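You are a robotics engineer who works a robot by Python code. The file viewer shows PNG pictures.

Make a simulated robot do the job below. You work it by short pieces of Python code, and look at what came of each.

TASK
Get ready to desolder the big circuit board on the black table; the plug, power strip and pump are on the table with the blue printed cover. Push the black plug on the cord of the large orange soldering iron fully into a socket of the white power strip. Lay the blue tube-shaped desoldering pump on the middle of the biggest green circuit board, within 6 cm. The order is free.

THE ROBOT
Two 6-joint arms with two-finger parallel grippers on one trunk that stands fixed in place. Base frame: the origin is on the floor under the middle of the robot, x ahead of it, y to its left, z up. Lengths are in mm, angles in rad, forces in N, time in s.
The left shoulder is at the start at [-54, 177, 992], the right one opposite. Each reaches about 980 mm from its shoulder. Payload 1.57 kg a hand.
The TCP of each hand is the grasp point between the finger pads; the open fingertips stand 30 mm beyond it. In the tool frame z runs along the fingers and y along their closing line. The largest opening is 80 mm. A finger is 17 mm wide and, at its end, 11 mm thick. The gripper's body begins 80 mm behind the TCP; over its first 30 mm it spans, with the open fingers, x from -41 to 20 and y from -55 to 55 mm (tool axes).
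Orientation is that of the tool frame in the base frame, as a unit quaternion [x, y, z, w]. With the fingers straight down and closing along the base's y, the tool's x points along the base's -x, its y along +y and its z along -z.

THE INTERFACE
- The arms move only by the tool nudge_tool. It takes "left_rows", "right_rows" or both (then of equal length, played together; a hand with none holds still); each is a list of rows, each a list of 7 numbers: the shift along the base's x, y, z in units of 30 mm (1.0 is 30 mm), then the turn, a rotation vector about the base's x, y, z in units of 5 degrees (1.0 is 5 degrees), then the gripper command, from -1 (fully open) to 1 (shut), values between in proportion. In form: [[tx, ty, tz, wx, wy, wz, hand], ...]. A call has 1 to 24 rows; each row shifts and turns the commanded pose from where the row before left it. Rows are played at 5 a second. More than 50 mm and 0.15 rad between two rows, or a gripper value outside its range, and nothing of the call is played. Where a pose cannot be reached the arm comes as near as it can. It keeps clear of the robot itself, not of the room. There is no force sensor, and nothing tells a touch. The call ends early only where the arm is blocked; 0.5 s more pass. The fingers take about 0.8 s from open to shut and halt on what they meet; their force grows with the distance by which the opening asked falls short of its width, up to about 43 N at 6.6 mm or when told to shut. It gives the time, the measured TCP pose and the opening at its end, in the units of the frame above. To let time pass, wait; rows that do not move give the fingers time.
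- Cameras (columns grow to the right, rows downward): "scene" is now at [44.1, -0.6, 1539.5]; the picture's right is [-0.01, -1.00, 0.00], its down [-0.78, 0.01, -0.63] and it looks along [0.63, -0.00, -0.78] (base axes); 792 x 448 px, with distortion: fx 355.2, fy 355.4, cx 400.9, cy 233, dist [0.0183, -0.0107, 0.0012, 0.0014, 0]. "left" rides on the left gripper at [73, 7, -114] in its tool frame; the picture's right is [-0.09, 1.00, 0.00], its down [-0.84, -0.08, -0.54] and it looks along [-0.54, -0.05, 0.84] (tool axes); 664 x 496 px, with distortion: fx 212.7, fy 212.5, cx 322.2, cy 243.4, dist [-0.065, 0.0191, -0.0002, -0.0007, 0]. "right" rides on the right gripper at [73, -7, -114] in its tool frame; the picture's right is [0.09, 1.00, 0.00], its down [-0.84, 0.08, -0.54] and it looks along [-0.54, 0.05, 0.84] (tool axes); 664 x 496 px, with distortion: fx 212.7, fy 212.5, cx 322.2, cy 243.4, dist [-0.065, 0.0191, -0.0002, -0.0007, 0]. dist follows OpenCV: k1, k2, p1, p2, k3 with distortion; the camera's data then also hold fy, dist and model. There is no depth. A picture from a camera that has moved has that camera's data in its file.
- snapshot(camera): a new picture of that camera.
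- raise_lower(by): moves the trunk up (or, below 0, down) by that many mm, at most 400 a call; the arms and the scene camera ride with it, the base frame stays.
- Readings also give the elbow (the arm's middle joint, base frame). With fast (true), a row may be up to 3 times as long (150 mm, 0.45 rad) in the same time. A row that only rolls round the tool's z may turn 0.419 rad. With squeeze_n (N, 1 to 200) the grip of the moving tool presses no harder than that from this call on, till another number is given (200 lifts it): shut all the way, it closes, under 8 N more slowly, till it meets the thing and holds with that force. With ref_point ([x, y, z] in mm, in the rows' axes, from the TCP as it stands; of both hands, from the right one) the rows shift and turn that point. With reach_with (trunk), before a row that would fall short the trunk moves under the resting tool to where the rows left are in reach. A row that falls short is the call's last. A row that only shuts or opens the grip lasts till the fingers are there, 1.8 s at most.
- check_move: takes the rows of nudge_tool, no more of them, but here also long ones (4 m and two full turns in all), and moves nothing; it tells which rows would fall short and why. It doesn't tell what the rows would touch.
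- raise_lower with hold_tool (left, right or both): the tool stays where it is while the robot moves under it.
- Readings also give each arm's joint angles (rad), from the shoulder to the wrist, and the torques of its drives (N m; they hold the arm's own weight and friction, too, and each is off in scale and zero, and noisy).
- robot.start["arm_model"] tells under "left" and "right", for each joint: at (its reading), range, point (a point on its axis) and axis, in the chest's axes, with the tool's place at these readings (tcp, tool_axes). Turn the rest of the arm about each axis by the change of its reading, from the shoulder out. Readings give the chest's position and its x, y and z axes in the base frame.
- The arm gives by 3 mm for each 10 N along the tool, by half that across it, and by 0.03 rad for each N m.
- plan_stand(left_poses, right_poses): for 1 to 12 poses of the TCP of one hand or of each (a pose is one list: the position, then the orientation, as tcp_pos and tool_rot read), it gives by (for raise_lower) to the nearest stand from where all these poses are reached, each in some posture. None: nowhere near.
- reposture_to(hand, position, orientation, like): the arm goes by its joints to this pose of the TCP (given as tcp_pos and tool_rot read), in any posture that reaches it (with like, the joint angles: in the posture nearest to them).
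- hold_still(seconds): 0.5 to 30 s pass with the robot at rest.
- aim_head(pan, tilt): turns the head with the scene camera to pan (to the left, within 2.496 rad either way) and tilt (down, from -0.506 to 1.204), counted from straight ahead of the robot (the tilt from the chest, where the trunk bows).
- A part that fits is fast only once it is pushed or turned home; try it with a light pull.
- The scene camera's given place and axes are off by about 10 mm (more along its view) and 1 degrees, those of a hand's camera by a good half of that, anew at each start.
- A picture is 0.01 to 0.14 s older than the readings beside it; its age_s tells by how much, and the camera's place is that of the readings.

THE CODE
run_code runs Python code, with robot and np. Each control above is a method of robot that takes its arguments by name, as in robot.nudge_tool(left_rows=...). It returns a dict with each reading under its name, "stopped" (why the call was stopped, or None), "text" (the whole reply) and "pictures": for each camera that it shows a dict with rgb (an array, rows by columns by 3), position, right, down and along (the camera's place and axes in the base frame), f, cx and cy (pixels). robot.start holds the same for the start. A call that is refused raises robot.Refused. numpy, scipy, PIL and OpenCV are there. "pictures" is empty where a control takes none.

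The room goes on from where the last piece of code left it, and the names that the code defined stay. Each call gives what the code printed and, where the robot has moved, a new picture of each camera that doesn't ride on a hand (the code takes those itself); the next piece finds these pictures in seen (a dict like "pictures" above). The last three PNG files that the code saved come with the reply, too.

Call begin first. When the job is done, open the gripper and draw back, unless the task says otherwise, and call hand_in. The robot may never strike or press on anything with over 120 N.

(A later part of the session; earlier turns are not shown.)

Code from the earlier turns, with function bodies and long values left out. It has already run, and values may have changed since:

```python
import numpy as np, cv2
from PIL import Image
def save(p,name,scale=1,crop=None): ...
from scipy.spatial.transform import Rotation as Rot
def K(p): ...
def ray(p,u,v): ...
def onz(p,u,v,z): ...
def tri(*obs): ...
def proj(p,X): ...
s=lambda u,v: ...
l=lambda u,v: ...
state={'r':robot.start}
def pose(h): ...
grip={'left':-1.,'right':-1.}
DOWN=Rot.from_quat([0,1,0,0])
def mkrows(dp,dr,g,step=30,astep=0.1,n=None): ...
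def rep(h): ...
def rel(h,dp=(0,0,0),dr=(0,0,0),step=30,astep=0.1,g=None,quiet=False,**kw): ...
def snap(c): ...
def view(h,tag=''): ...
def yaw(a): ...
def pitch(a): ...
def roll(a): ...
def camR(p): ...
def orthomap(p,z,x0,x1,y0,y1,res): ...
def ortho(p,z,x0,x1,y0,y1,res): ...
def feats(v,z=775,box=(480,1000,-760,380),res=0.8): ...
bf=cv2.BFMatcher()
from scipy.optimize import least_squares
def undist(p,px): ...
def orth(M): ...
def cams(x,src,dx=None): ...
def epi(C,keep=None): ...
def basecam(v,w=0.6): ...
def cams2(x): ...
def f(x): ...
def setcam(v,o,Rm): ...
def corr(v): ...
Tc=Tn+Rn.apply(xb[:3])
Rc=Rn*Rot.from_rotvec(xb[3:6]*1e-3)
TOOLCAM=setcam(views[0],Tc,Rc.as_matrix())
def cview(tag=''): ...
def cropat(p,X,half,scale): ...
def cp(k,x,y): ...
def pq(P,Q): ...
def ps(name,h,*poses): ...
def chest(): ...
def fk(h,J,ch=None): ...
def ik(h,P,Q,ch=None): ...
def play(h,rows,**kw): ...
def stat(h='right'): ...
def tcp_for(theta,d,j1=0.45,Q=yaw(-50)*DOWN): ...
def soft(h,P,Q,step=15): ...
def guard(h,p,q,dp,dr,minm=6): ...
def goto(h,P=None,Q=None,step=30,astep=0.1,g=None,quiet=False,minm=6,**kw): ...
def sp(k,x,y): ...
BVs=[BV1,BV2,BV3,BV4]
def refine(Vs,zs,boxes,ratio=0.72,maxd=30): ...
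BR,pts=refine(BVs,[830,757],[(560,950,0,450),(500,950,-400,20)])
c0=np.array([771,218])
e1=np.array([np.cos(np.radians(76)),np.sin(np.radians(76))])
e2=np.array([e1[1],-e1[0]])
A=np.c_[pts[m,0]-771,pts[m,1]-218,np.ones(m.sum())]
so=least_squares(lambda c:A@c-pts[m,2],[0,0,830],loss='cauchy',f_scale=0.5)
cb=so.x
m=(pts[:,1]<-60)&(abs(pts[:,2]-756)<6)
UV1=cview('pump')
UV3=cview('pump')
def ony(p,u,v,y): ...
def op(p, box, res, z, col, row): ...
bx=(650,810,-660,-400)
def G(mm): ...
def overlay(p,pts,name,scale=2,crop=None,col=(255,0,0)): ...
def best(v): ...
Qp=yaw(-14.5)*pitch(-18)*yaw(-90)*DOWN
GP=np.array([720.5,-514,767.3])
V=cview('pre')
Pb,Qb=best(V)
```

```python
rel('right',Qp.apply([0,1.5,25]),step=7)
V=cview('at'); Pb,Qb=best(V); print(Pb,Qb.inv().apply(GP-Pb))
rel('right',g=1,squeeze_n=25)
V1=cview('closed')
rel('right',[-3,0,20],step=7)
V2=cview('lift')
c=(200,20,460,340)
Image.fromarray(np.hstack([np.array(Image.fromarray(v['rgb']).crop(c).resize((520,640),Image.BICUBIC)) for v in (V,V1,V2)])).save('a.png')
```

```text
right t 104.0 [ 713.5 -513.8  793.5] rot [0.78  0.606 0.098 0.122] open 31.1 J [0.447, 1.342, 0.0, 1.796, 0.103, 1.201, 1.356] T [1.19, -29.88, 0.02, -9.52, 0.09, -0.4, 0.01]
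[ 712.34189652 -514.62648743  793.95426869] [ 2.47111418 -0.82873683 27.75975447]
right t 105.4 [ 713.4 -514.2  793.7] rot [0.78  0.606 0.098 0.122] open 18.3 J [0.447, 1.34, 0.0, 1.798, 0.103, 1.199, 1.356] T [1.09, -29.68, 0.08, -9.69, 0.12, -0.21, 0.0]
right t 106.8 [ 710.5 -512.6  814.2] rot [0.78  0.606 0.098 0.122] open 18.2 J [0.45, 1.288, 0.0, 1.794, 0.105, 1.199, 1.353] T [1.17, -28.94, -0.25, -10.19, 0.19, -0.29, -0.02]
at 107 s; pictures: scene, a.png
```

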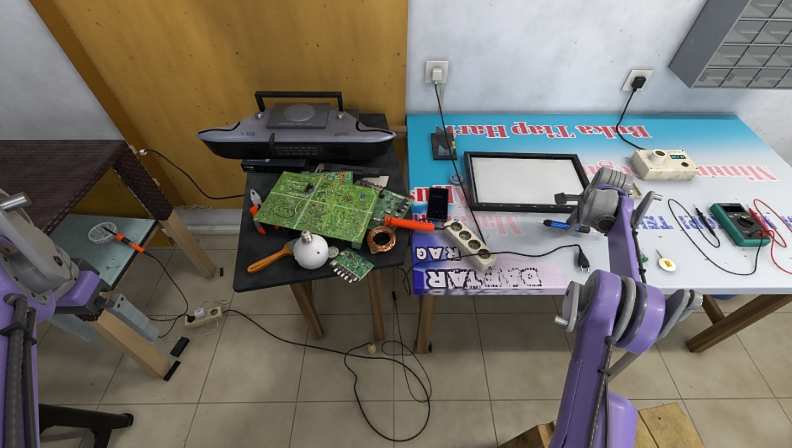

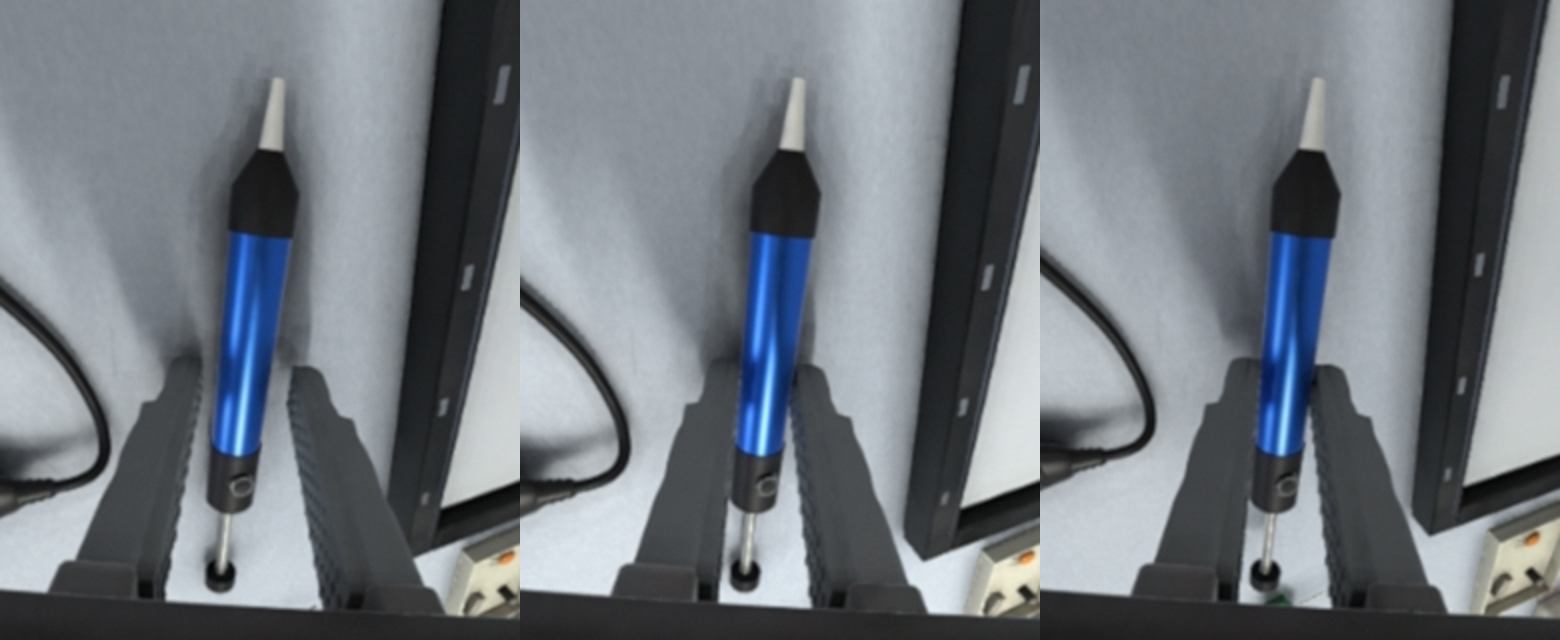

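```python
GP2=np.array([712,-460,767.3]); Qp2=yaw(35)*Qp
off=np.array([0,0,27.3])
print(ik('right',GP2-Qp2.apply(off),Qp2))
goto('right',GP2-Qp2.apply(off)+[0,0,20],Qp2,step=12,astep=0.07)
V=cview('set'); Pb,Qb=best(V); print(Pb, Pb+Qb.apply(off))
h=(Pb+Qb.apply(off))[2]-767.3
rel('right',[0,0,-h-0.3],step=4)
V=cview('set'); Pb,Qb=best(V); print(Pb, Pb+Qb.apply(off))
save(V,'a.png',2)
```

```text
(array([0.438, 1.281, 0.   , 1.869, 0.263, 1.288, 0.733]), np.float64(28.3))
right t 109.5 [ 703.8 -463.7  812.9] rot [0.5628 0.8117 0.1279 0.09  ] open 18.2 J [0.44, 1.243, 0.0, 1.843, 0.265, 1.286, 0.733] T [1.01, -29.09, 0.0, -9.93, 0.37, -0.2, 0.05]
[ 703.65211178 -463.98743091  812.59824466] [ 711.63051638 -461.04656395  786.65626398]
right t 111.4 [ 705.3 -463.3  794.4] rot [0.5632 0.8112 0.129  0.09  ] open 18.1 J [0.438, 1.283, 0.0, 1.864, 0.265, 1.286, 0.735] T [1.13, -28.45, -0.15, -8.72, 0.24, 0.03, -0.03]
[ 704.98220537 -463.68684245  794.31385176] [ 713.01551469 -460.70249116  768.39379024]
at 112 s; pictures: scene, a.png
```

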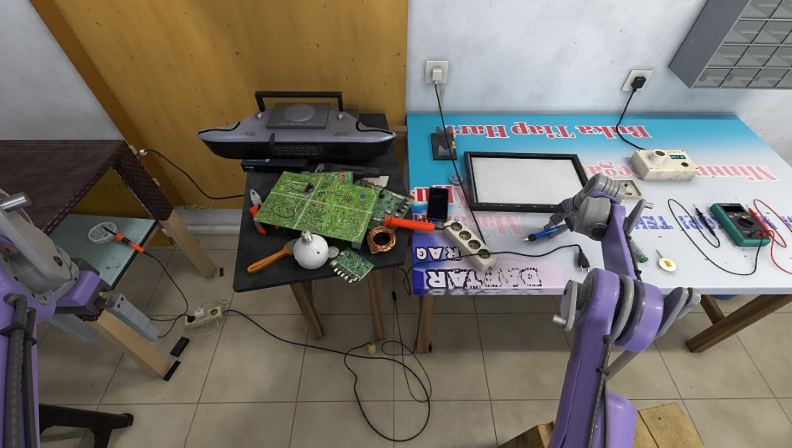

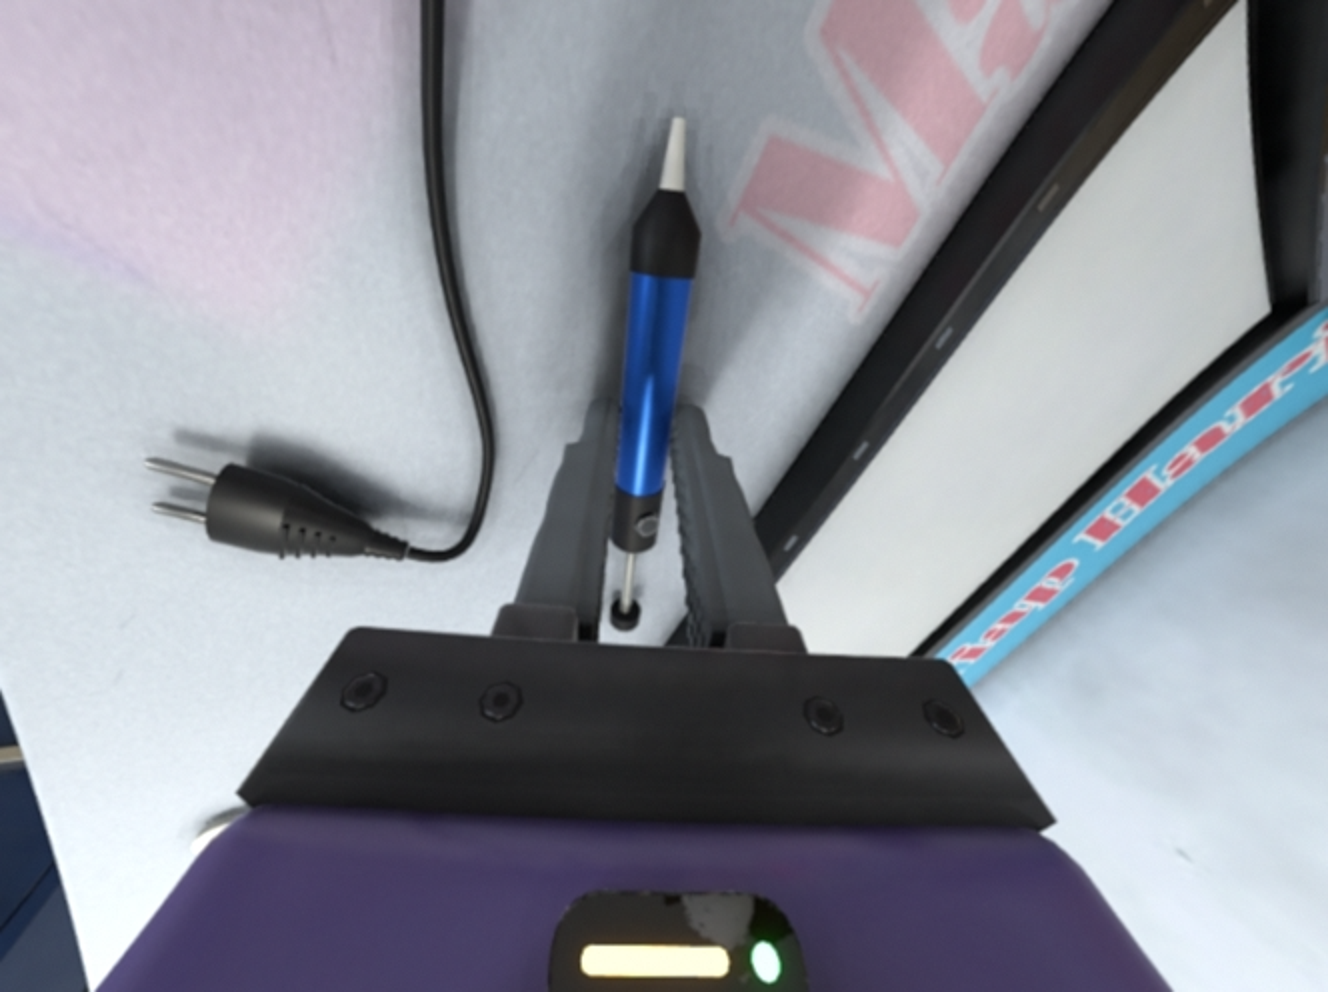

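```python
rel('right',g=G(28))
V1=cview('rel')
rel('right',Qp2.apply([0,0,-40]),step=10)
V2=cview('rel')
ax=110.5
Qg=yaw(ax-180)*pitch(-42)*DOWN
GP3=np.array([712.5,-460.5,767.3])
print(ik('right',GP3-Qg.apply([0,0,26]),Qg))
goto('right',GP3-Qg.apply([0,0,26])+[0,0,45],Qg,g=G(36),step=15)
V3=cview('pre')
c=(200,20,460,340)
Image.fromarray(np.hstack([np.array(Image.fromarray(v['rgb']).crop(c).resize((520,640),Image.BICUBIC)) for v in (V1,V2,V3)])).save('a.png')
Image.fromarray(np.hstack([ortho(v,767.5,640,800,-600,-350,0.4) for v in (V2,V3)])).save('b.png')
```

```text
right t 112.7 [ 703.9 -463.4  793.3] rot [0.5641 0.8111 0.127  0.088 ] open 28.1 J [0.438, 1.29, 0.0, 1.855, 0.262, 1.292, 0.737] T [0.99, -28.31, -0.35, -10.07, 0.25, -0.17, 0.11]
right t 114.6 [ 691.6 -468.   831.7] rot [0.564 0.811 0.128 0.088] open 28.1 J [0.452, 1.183, 0.0, 1.848, 0.265, 1.295, 0.723] T [1.53, -28.17, -0.15, -10.06, 0.27, -0.19, 0.0]
(array([ 0.188,  1.22 ,  0.   ,  2.116, -0.66 ,  1.159,  1.194]), np.float64(65.0))
right t 117.2 [ 706.9 -443.5  830.1] rot [ 0.5299  0.7688 -0.2     0.2969] open 36.1 J [0.19, 1.126, 0.0, 2.061, -0.656, 1.148, 1.19] T [0.57, -26.92, 0.36, -8.99, -0.42, -0.16, -0.06]
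at 118 s; pictures: scene, a.png, b.png
```

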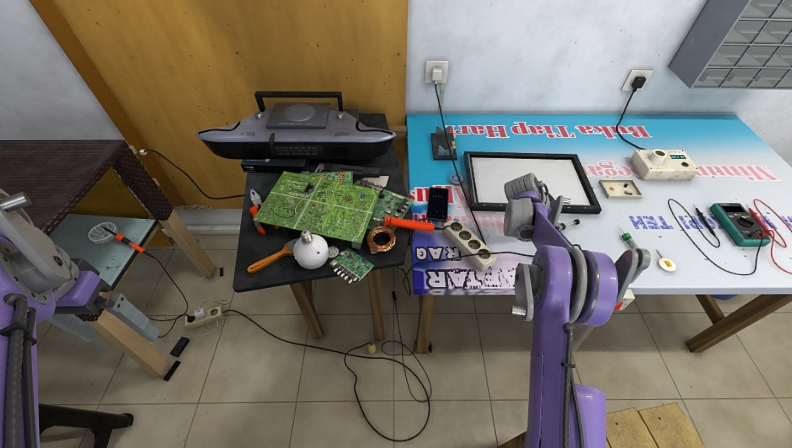

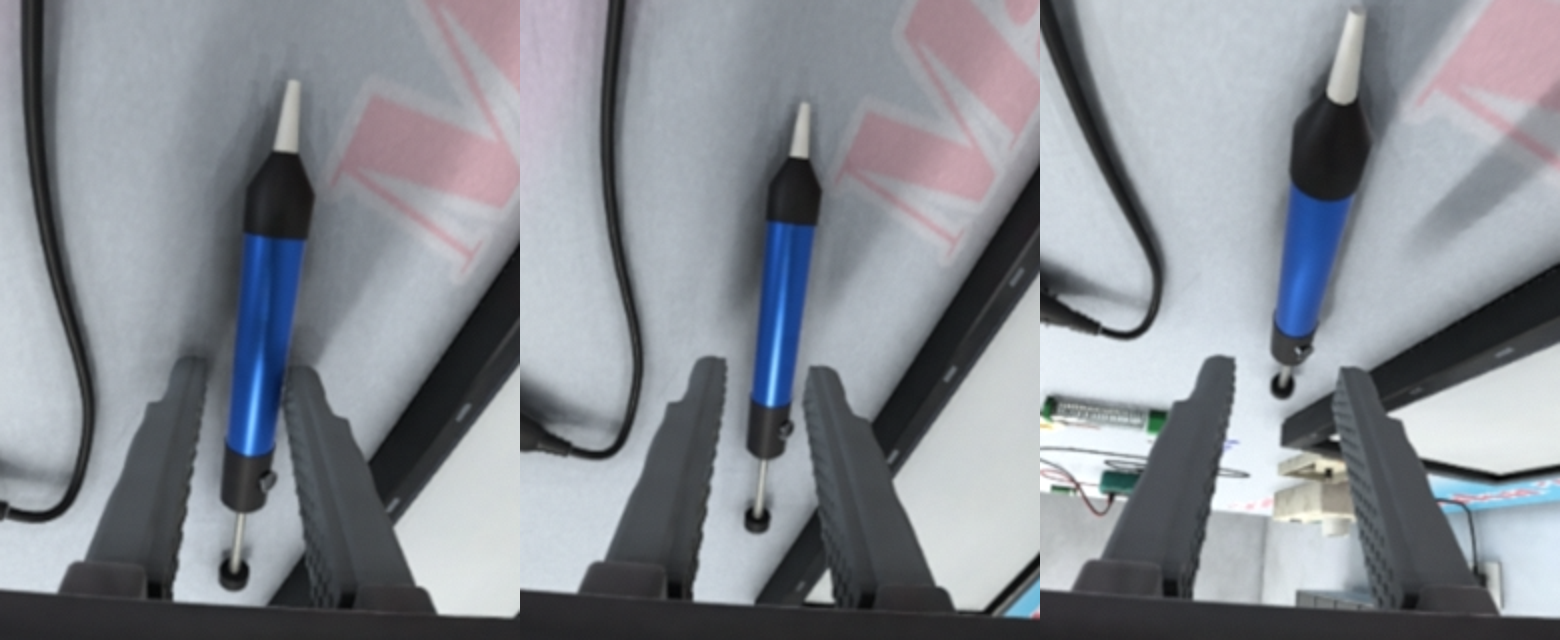

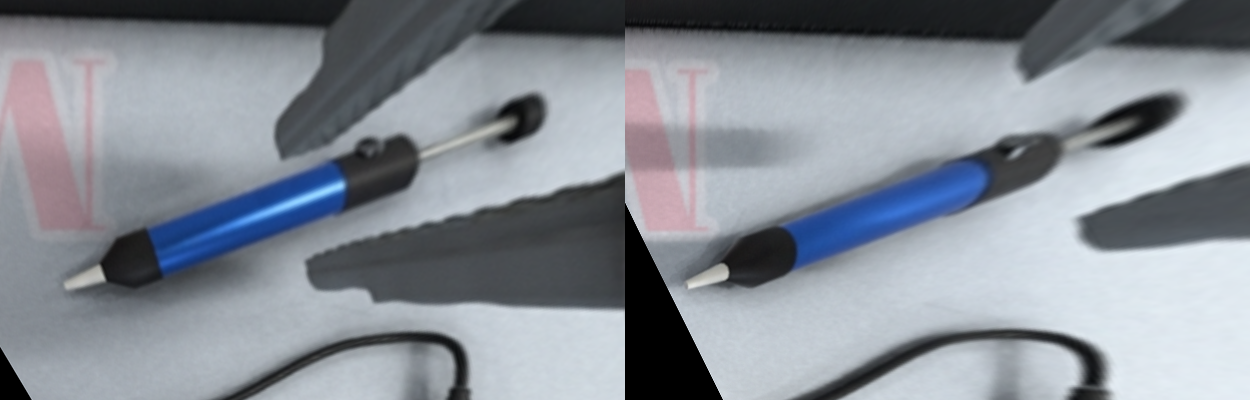

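```python
GP3=np.array([716.5,-459.5,767.5])
Pb,Qb=best(V3); tgt=GP3-Qg.apply([0,0,24.3]); d=tgt-Pb; print(d)
rel('right',[d[0],d[1],d[2]+15],step=10)
V=cview('pre'); Pb,Qb=best(V); d=tgt-Pb; print(d)
im1=overlay(V,[[685.2,-376,767.5],GP3,[745.5,-536,768]],'a.png',2,(180,20,480,340))
```

```text
[  3.8560437   -0.44457266 -44.36857244]
right t 118.6 [ 711.7 -444.5  801.3] rot [ 0.5299  0.7688 -0.2     0.2969] open 36.1 J [0.19, 1.197, 0.0, 2.084, -0.654, 1.15, 1.19] T [0.46, -27.82, -0.22, -8.68, -0.45, -0.26, 0.03]
[  0.16169479  -0.26514432 -15.66617791]
at 119 s; pictures: scene, a.png
```

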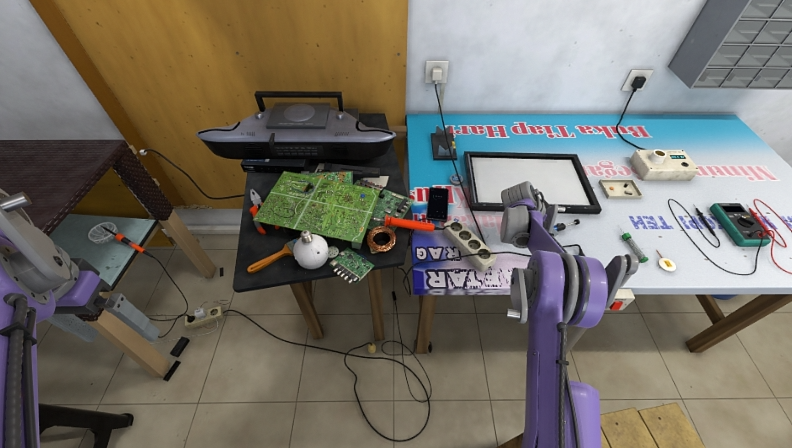

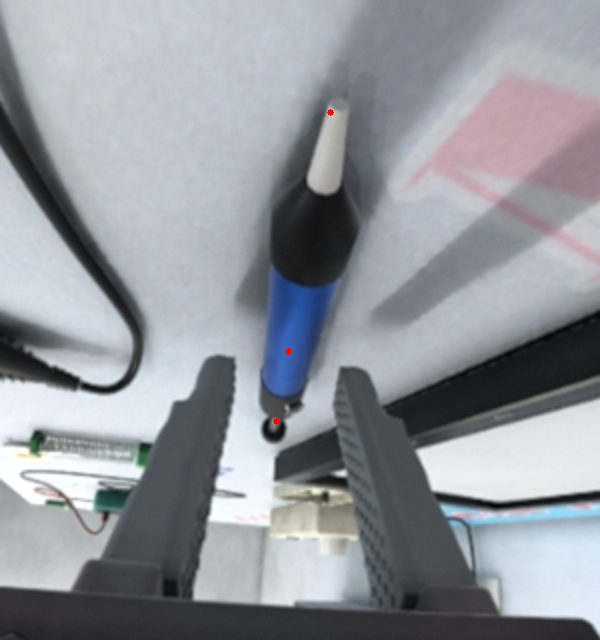

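```python
rel('right',np.array([0.2,-0.2,-15.4])+Qg.apply([0,0.7,0]),step=5)
V=cview('at'); print(best(V)[0])
rel('right',g=1,squeeze_n=30)
V1=cview('closed'); Pg,Qgg=best(V1); print(Pg)
rel('right',[0,0,30],step=8)
V2=cview('lift')
c=(200,20,460,340)
Image.fromarray(np.hstack([np.array(Image.fromarray(v['rgb']).crop(c).resize((520,640),Image.BICUBIC)) for v in (V,V1,V2)])).save('a.png')
for phi,al in [(56,0),(60,5),(65,8),(72,12)]:
    Qb_=yaw(phi)*roll(-al)*pitch(-2.8)*pitch(-42)*DOWN
    gp=np.array([771,218,828.3])-14*np.array([np.cos(np.radians(phi)),np.sin(np.radians(phi)),0.048])+[0,0,11.5]
    print(phi,al,Qb_.apply([0,0,1]).round(2),ik('right',gp-Qb_.apply([0,0,24.3]),Qb_),ik('right',gp-Qb_.apply([0,0,24.3])+[0,0,60],Qb_))
```

```text
right t 120.3 [ 711.9 -444.9  784.9] rot [ 0.5299  0.7688 -0.2     0.2969] open 36.1 J [0.19, 1.232, 0.0, 2.101, -0.654, 1.15, 1.19] T [0.5, -28.0, -0.29, -8.82, -0.48, -0.3, 0.01]
[ 711.14442446 -444.2741975   785.04229885]
right t 122.0 [ 711.9 -445.   785.2] rot [ 0.53   0.769 -0.203  0.294] open 18.2 J [0.188, 1.236, 0.0, 2.094, -0.654, 1.157, 1.185] T [0.63, -27.67, -0.4, -8.98, -0.51, -0.28, 0.03]
[ 712.28366815 -445.34701398  785.54810236]
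right t 123.9 [ 712.9 -444.4  817.6] rot [ 0.5302  0.7693 -0.2031  0.2931] open 18.2 J [0.188, 1.171, 0.0, 2.053, -0.653, 1.157, 1.183] T [0.36, -28.22, -0.09, -8.79, -0.67, -0.33, 0.07]
56 0 [ 0.39  0.58 -0.71] (array([-0.336,  1.25 ,  0.   ,  1.863,  0.538,  0.911, -0.855]), np.float64(30.8)) (array([-0.338,  1.156,  0.   ,  1.767,  0.537,  0.91 , -0.853]), np.float64(30.5))
60 5 [ 0.41  0.58 -0.71] (array([-0.338,  1.243,  0.   ,  1.873,  0.53 ,  0.898, -0.96 ]), np.float64(32.5)) (array([-0.34 ,  1.149,  0.   ,  1.777,  0.528,  0.897, -0.958]), np.float64(32.2))
65 8 [ 0.39  0.6  -0.7 ] (array([-0.329,  1.262,  0.   ,  1.855,  0.562,  0.918, -1.084]), np.float64(28.7)) (array([-0.331,  1.168,  0.   ,  1.759,  0.561,  0.917, -1.082]), np.float64(28.6))
72 12 [ 0.36  0.62 -0.69] (array([-0.315,  1.297,  0.   ,  1.823,  0.612,  0.95 , -1.257]), np.float64(22.7)) (array([-0.317,  1.202,  0.   ,  1.729,  0.611,  0.949, -1.255]), np.float64(22.7))
at 124 s; pictures: scene, a.png
```

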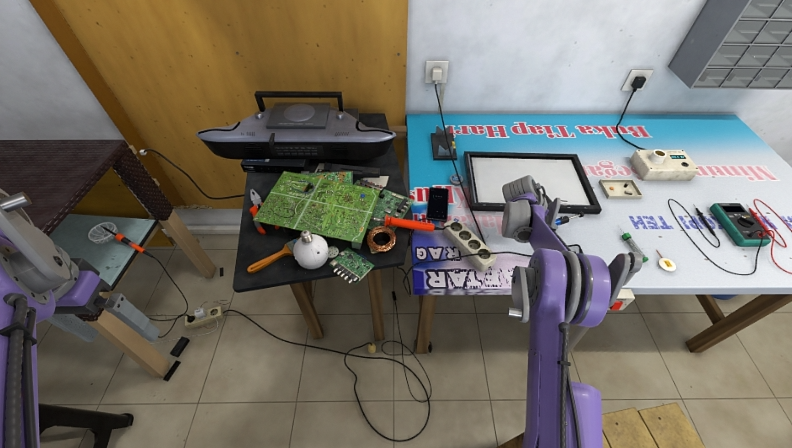

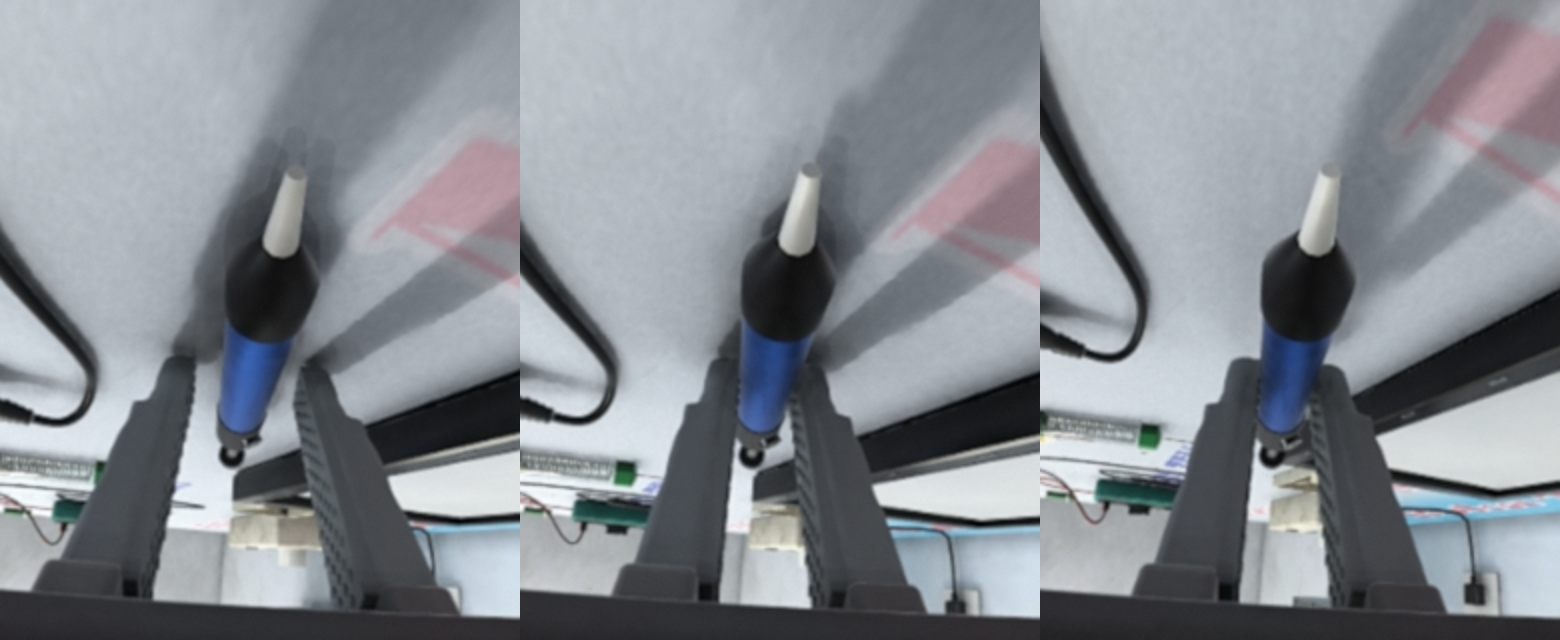

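```python
goto('right',[690,-420,950],Qg,step=20)
goto('right',[680,-200,960],yaw(-10)*pitch(-42)*DOWN,step=22,astep=0.08)
goto('right',[710,50,950],yaw(45)*pitch(-42)*DOWN,step=22,astep=0.08)
phi=66
Qpl=yaw(phi)*roll(-6)*pitch(-2.8)*pitch(-42)*DOWN
axv=np.array([np.cos(np.radians(phi)),np.sin(np.radians(phi)),0.0485])
gpB=np.array([770,218,828.3])-13*axv+[0,0,11.5]
tgtB=gpB-Qpl.apply([0,0,24.3])
goto('right',tgtB+[0,0,50],Qpl,step=18,astep=0.07)
V=cview('overboard'); print(best(V)[0]-tgtB)
overlay(V,[[771,218,828.3]],'a.png',2)
```

```text
right t 126.4 [ 689.6 -418.8  949.7] rot [ 0.5319  0.7659 -0.204   0.298 ] open 18.2 J [0.159, 0.869, 0.0, 1.916, -0.674, 1.175, 1.225] T [0.3, -25.32, 0.03, -9.56, -0.69, -0.22, 0.03]
right t 129.4 [ 679.7 -202.2  960.3] rot [ 0.082   0.9303 -0.033   0.3561] open 18.2 J [-0.003, 0.56, 0.0, 2.145, -0.173, 0.78, 0.255] T [0.51, -20.72, -0.34, -9.35, -0.04, -0.71, 0.02]
right t 132.6 [709.2  52.7 948.8] rot [-0.358  0.862  0.139  0.331] open 18.2 J [-0.199, 0.791, 0.0, 1.991, 0.473, 0.918, -0.771] T [-0.09, -24.64, -0.1, -9.59, 0.44, -0.5, 0.06]
right t 135.5 [760.2 187.9 906.5] rot [-0.518   0.7651  0.163   0.346 ] open 18.2 J [-0.319, 1.216, 0.0, 1.737, 0.586, 0.949, -1.091] T [-0.57, -28.57, 0.09, -10.63, 0.65, -0.42, -0.02]
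[ 2.99179992 -3.53276461 48.83413198]
at 136 s; pictures: scene, a.png
```

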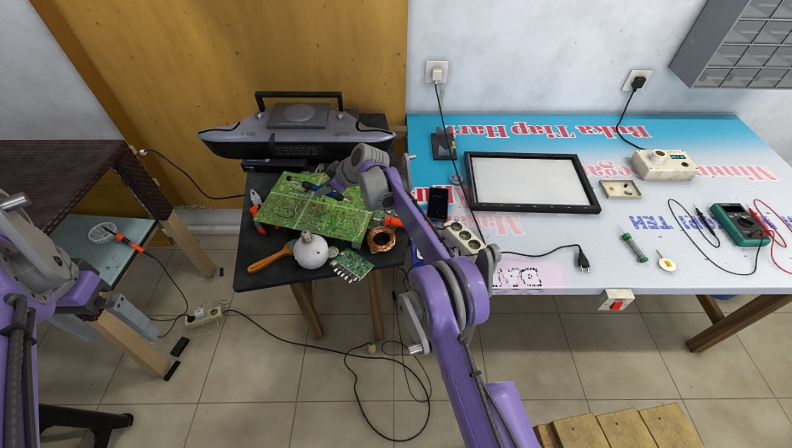

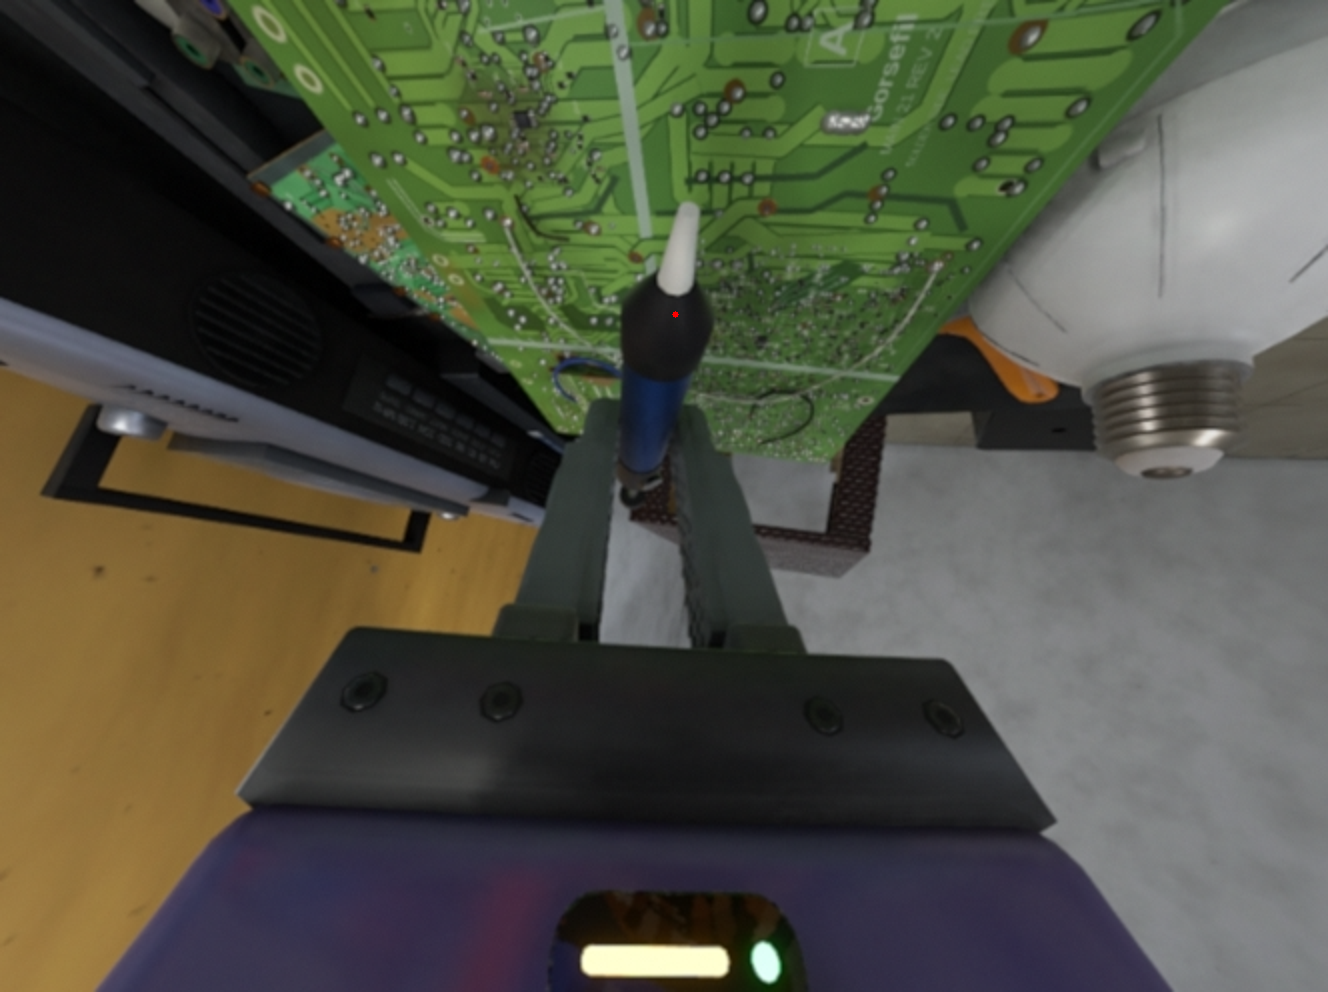

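```python
rel('right',[-2.5,3,-41],step=7)
def probe(n=1):
    V=cview('probe'); Pb,Qb=best(V); return V,Pb,Qb
V,Pb,Qb=probe(); print((Pb-tgtB).round(1),state['r']['right_joint torques'])
ims=[V]
for k in range(3):
    rel('right',[0,0,-2],quiet=True); V,Pb,Qb=probe(); print((Pb-tgtB).round(1),state['r']['right_joint torques'],state['r']['right_joint angles']); ims.append(V)
c=(230,60,430,280)
Image.fromarray(np.hstack([np.array(Image.fromarray(v['rgb']).crop(c).resize((600,660),Image.BICUBIC)) for v in (ims[0],ims[-1])])).save('a.png')
```

```text
right t 137.6 [756.6 190.7 864.9] rot [-0.5178  0.7647  0.1639  0.3469] open 18.2 J [-0.323, 1.269, 0.0, 1.812, 0.585, 0.948, -1.087] T [-0.38, -29.57, 0.0, -10.16, 0.56, -0.43, 0.0]
[-1.  -0.1  9.7] [-0.81, -29.32, 0.01, -9.94, 0.55, -0.47, 0.03]
[-1.6 -0.8  7.3] [-0.52, -29.44, 0.09, -9.92, 0.49, -0.4, 0.07] [-0.323, 1.272, 0.0, 1.815, 0.586, 0.948, -1.089]
[-0.9  1.9  6.4] [-1.14, -28.86, -0.22, -9.86, 0.52, -0.4, 0.06] [-0.325, 1.276, 0.0, 1.817, 0.585, 0.946, -1.086]
[-1.4  0.7  4.8] [-0.98, -28.94, 0.15, -9.45, 0.35, -0.28, 0.01] [-0.325, 1.278, 0.0, 1.82, 0.586, 0.944, -1.087]
at 142 s; pictures: scene, a.png
```

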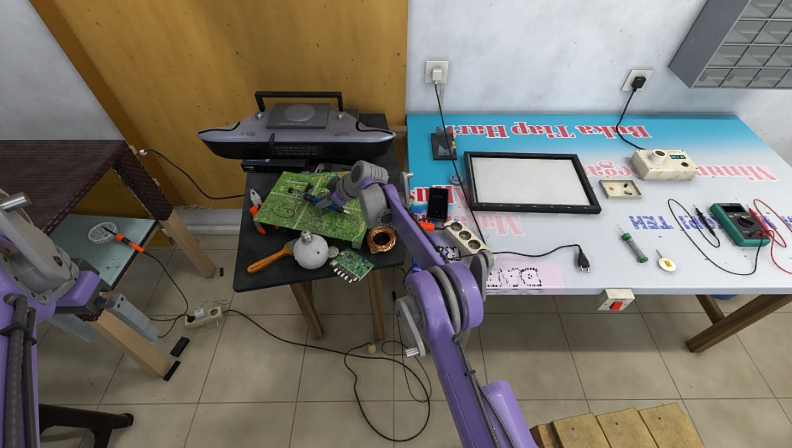

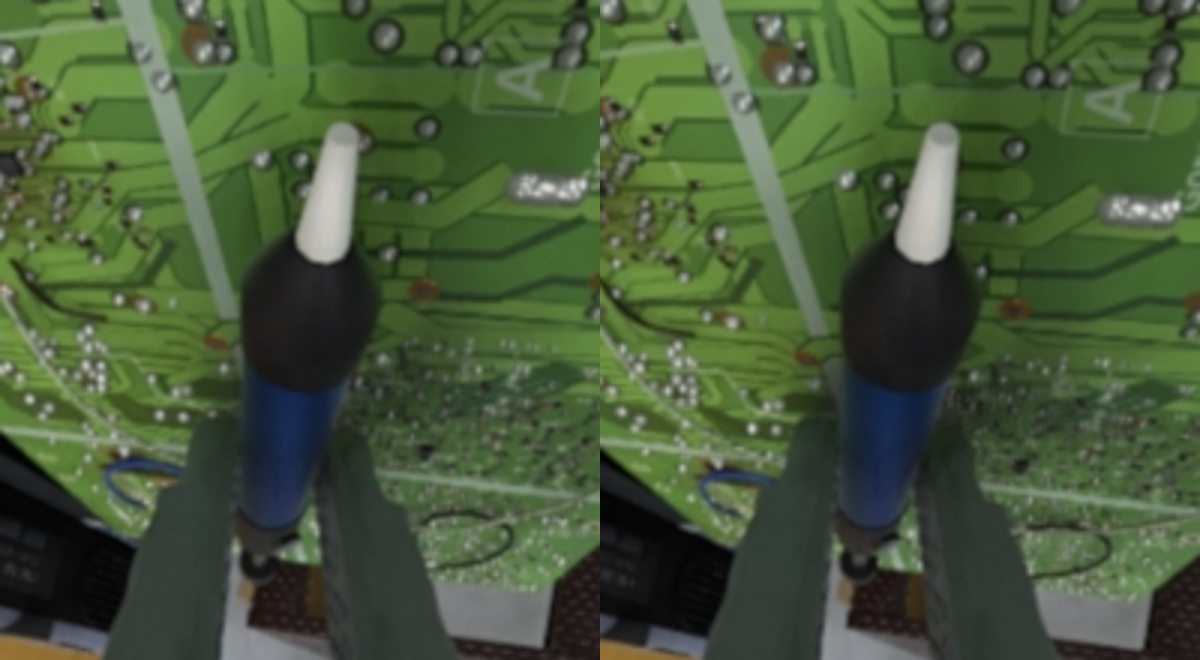

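```python
rel('right',[0,0,-1.5],quiet=True); V,Pb,Qb=probe(); print((Pb-tgtB).round(1),state['r']['right_joint torques'],state['r']['right_joint angles']); ims.append(V)
Image.fromarray(np.hstack([np.array(Image.fromarray(v['rgb']).crop(c).resize((600,660),Image.BICUBIC)) for v in (ims[-2],ims[-1])])).save('a.png')
```

```text
[-1.3  0.4  2. ] [-0.85, -28.6, -0.23, -9.59, 0.28, -0.26, -0.01] [-0.325, 1.281, 0.0, 1.822, 0.588, 0.944, -1.089]
at 143 s; pictures: scene, a.png
```

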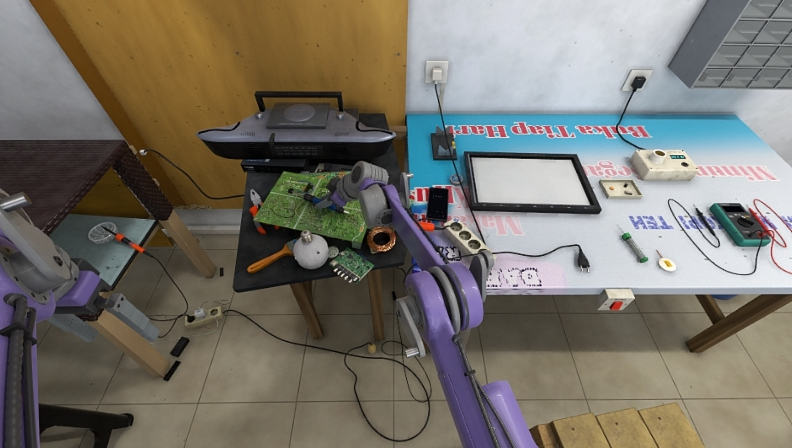

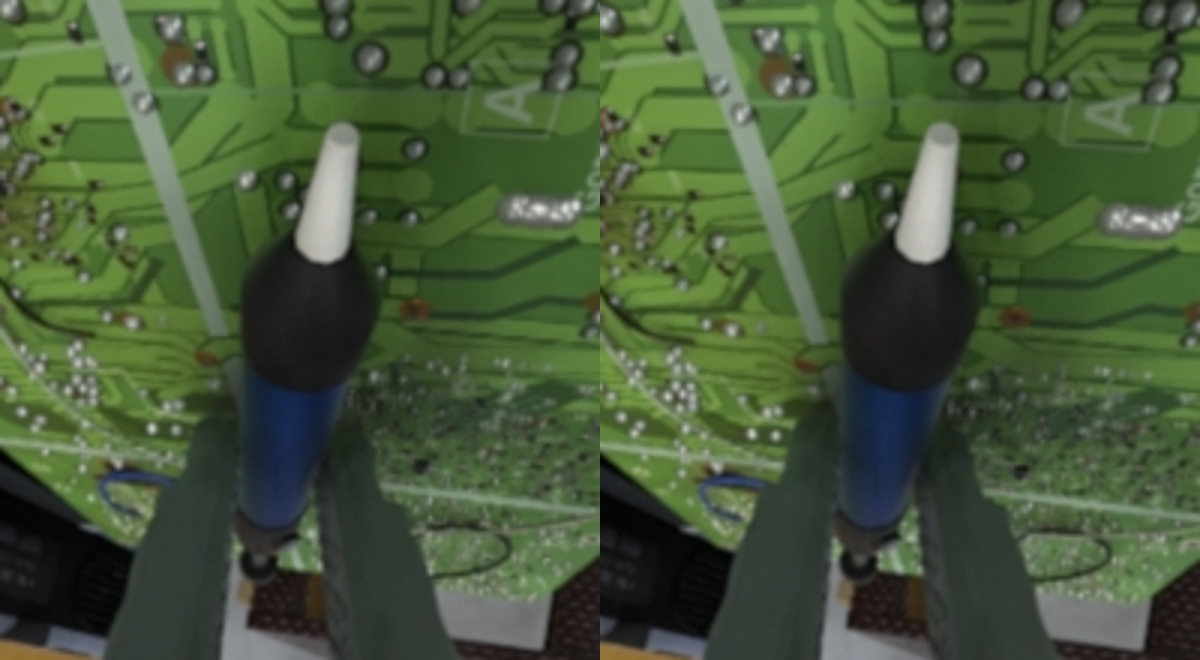

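```python
def flow(a,b,box):
    A=cv2.cvtColor(a['rgb'],cv2.COLOR_RGB2GRAY).astype(np.float32);B_=cv2.cvtColor(b['rgb'],cv2.COLOR_RGB2GRAY).astype(np.float32)
    x0,y0,x1,y1=box; W=np.eye(2,3,dtype=np.float32); W[0,2]=x0;W[1,2]=y0
    cc,W=cv2.findTransformECC(A[y0:y1,x0:x1].copy(),B_,W,cv2.MOTION_TRANSLATION,(3,100,1e-5),None,1)
    return (W[:,2]-[x0,y0]).round(2)
for v in ims[1:]:
    print('tip',flow(ims[0],v,(338,102,350,125)),'knob',flow(ims[0],v,(308,243,324,256)),'board near',flow(ims[0],v,(380,70,425,140)),'board far',flow(ims[0],v,(370,215,410,250)))
for v in ims: print(proj(v,[[735,170,825.5],[745,300,831.8]]).round(1).tolist())
Sn=snap('scene'); save(Sn,'a.png',6,(235,150,405,280)); save(ims[-1],'b.png',8,(280,200,380,280))
```

```text
tip [-0.05 -0.12] knob [-0.1   0.23] board near [-0.69  3.87] board far [-0.15  1.61]
tip [-0.08 -0.23] knob [-0.19  0.36] board near [-2.45  3.56] board far [-0.64  2.43]
tip [-0.05 -0.12] knob [-0.15  0.27] board near [-3.38  7.27] board far [-0.89  3.82]
Traceback (most recent call last):
  File "code36", line 8, in <module>
    print('tip',flow(ims[0],v,(338,102,350,125)),'knob',flow(ims[0],v,(308,243,324,256)),'board near',flow(ims[0],v,(380,70,425,140)),'board far',flow(ims[0],v,(370,215,410,250)))
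                                                                                                      ~~~~^^^^^^^^^^^^^^^^^^^^^^^^^^^
  File "code36", line 5, in flow
    cc,W=cv2.findTransformECC(A[y0:y1,x0:x1].copy(),B_,W,cv2.MOTION_TRANSLATION,(3,100,1e-5),None,1)
         ~~~~~~~~~~~~~~~~~~~~^^^^^^^^^^^^^^^^^^^^^^^^^^^^^^^^^^^^^^^^^^^^^^^^^^^^^^^^^^^^^^^^^^^^^^^
cv2.error: OpenCV(4.12.0) /io/opencv/modules/video/src/ecc.cpp:589: error: (-7:Iterations do not converge) The algorithm stopped before its convergence. The correlation is going to be minimized. Images may be uncorrelated or non-overlapped in function 'findTransformECC'
at 143 s; pictures: none, as the robot has not moved
```

```python
for k in range(2):
    rel('right',[0,0,-1.5],quiet=True); V,Pb,Qb=probe(); T=state['r']['right_joint torques']; print((Pb-tgtB).round(1),T,state['r']['right_joint angles']); ims.append(V)
    print('tip',flow(ims[0],V,(338,102,350,125)),'knob',flow(ims[0],V,(308,243,324,256)),'near',flow(ims[-2],V,(380,70,425,140)),'far',flow(ims[-2],V,(370,215,410,250)))
    if T[3]>-8.9 or T[5]>-0.1: break
Image.fromarray(np.hstack([np.array(Image.fromarray(v['rgb']).crop(c).resize((600,660),Image.BICUBIC)) for v in (ims[-2],ims[-1])])).save('a.png')
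```

```text
[-2.1  0.7  0.5] [-0.72, -27.93, 0.03, -9.4, 0.1, -0.03, 0.04] [-0.325, 1.281, 0.0, 1.826, 0.588, 0.944, -1.089]
tip [-0.15 -0.26] knob [-0.33  0.41] near [-1.01  2.35] far [-0.33  0.91]
at 143 s; pictures: scene, a.png
```

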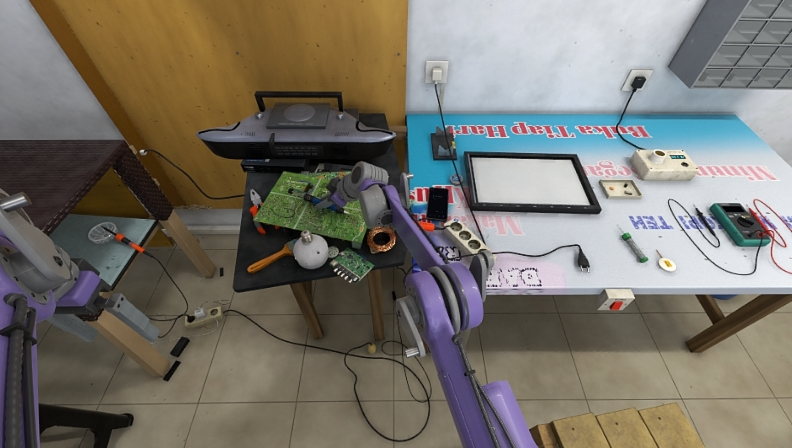

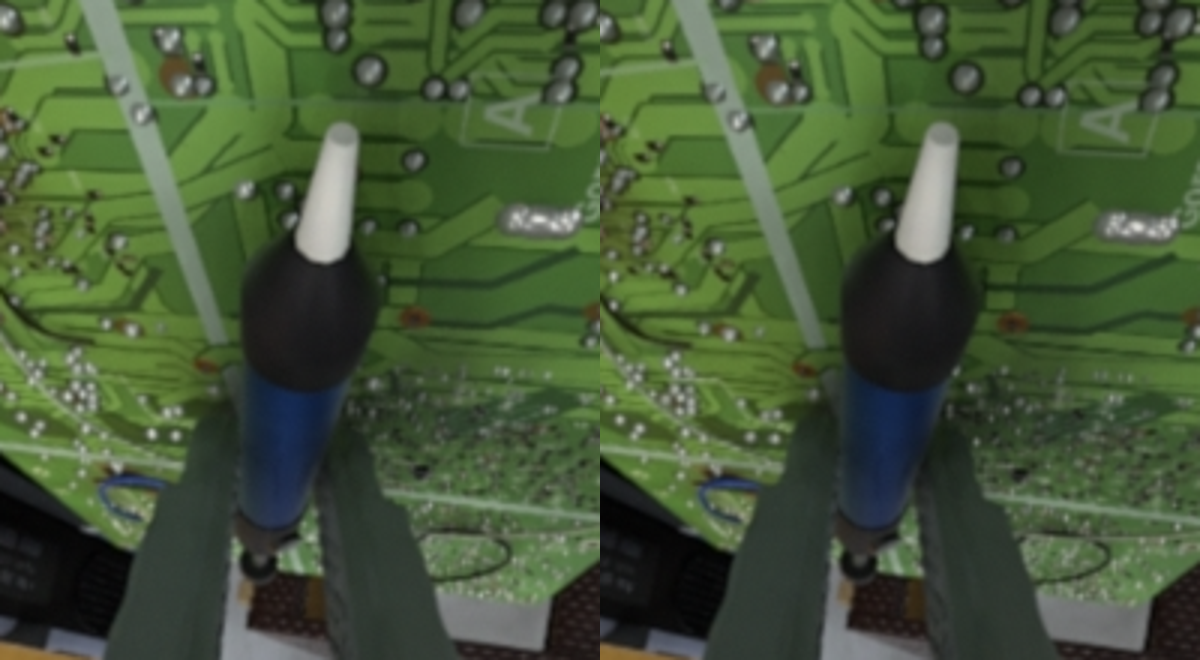

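```python
grip['right']=G(27)
play('right',[[0,0,0,0,0,0,G(27)]]); rep('right')
V1=cview('rel')
state['r']=robot.hold_still(seconds=2)
V2=cview('rel')
Image.fromarray(np.hstack([np.array(Image.fromarray(v['rgb']).crop(c).resize((600,660),Image.BICUBIC)) for v in (V1,V2)])).save('a.png')
```

```text
right t 144.2 [754.6 191.1 858.7] rot [-0.517   0.7649  0.163   0.348 ] open 26.4 J [-0.323, 1.281, 0.0, 1.824, 0.583, 0.946, -1.086] T [-2.4, -28.24, 0.06, -9.05, 0.26, 0.46, 0.04]
at 147 s; pictures: scene, a.png
```

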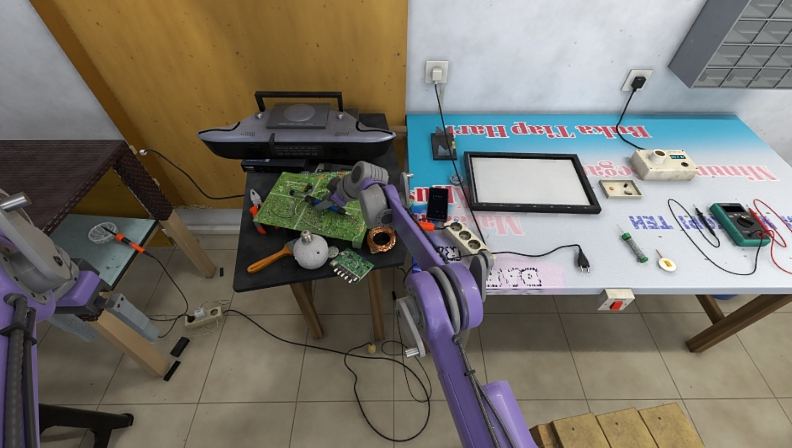

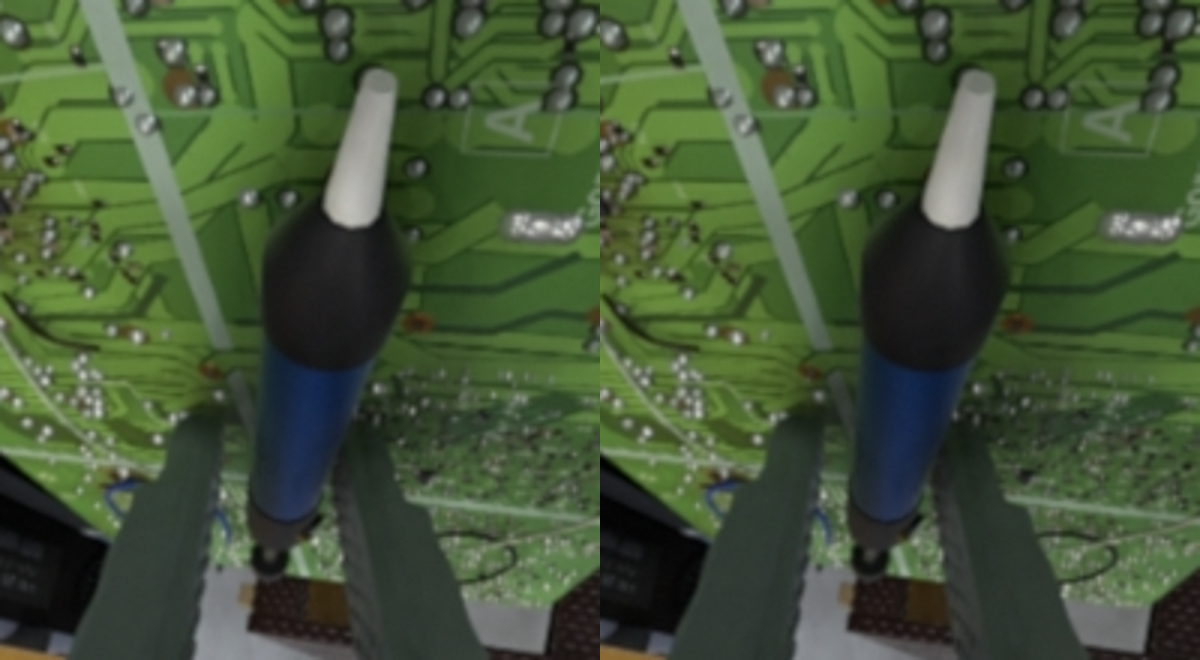

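```python
rel('right',[0,0,3])
rel('right',g=G(42))
state['r']=robot.hold_still(seconds=1)
V1=cview('rel')
state['r']=robot.hold_still(seconds=3)
V2=cview('rel'); rep('right')
Image.fromarray(np.hstack([np.array(Image.fromarray(v['rgb']).crop(c).resize((600,660),Image.BICUBIC)) for v in (V1,V2)])).save('a.png')
```

```text
right t 147.9 [755.4 194.6 860.6] rot [-0.518   0.7651  0.163   0.346 ] open 27.1 J [-0.326, 1.283, 0.0, 1.812, 0.579, 0.948, -1.082] T [-0.68, -28.87, -0.41, -10.16, 0.38, -0.51, 0.09]
right t 148.4 [755.  192.3 860.1] rot [-0.518   0.7651  0.163   0.346 ] open 41.6 J [-0.325, 1.281, 0.0, 1.815, 0.581, 0.948, -1.084] T [-0.65, -29.38, -0.02, -9.92, 0.48, -0.4, 0.0]
right t 153.4 [755.  192.3 859.9] rot [-0.518   0.7651  0.163   0.346 ] open 41.6 J [-0.325, 1.281, 0.0, 1.815, 0.581, 0.948, -1.084] T [-0.89, -29.17, -0.37, -9.94, 0.49, -0.43, 0.04]
at 153 s; pictures: scene, a.png
```

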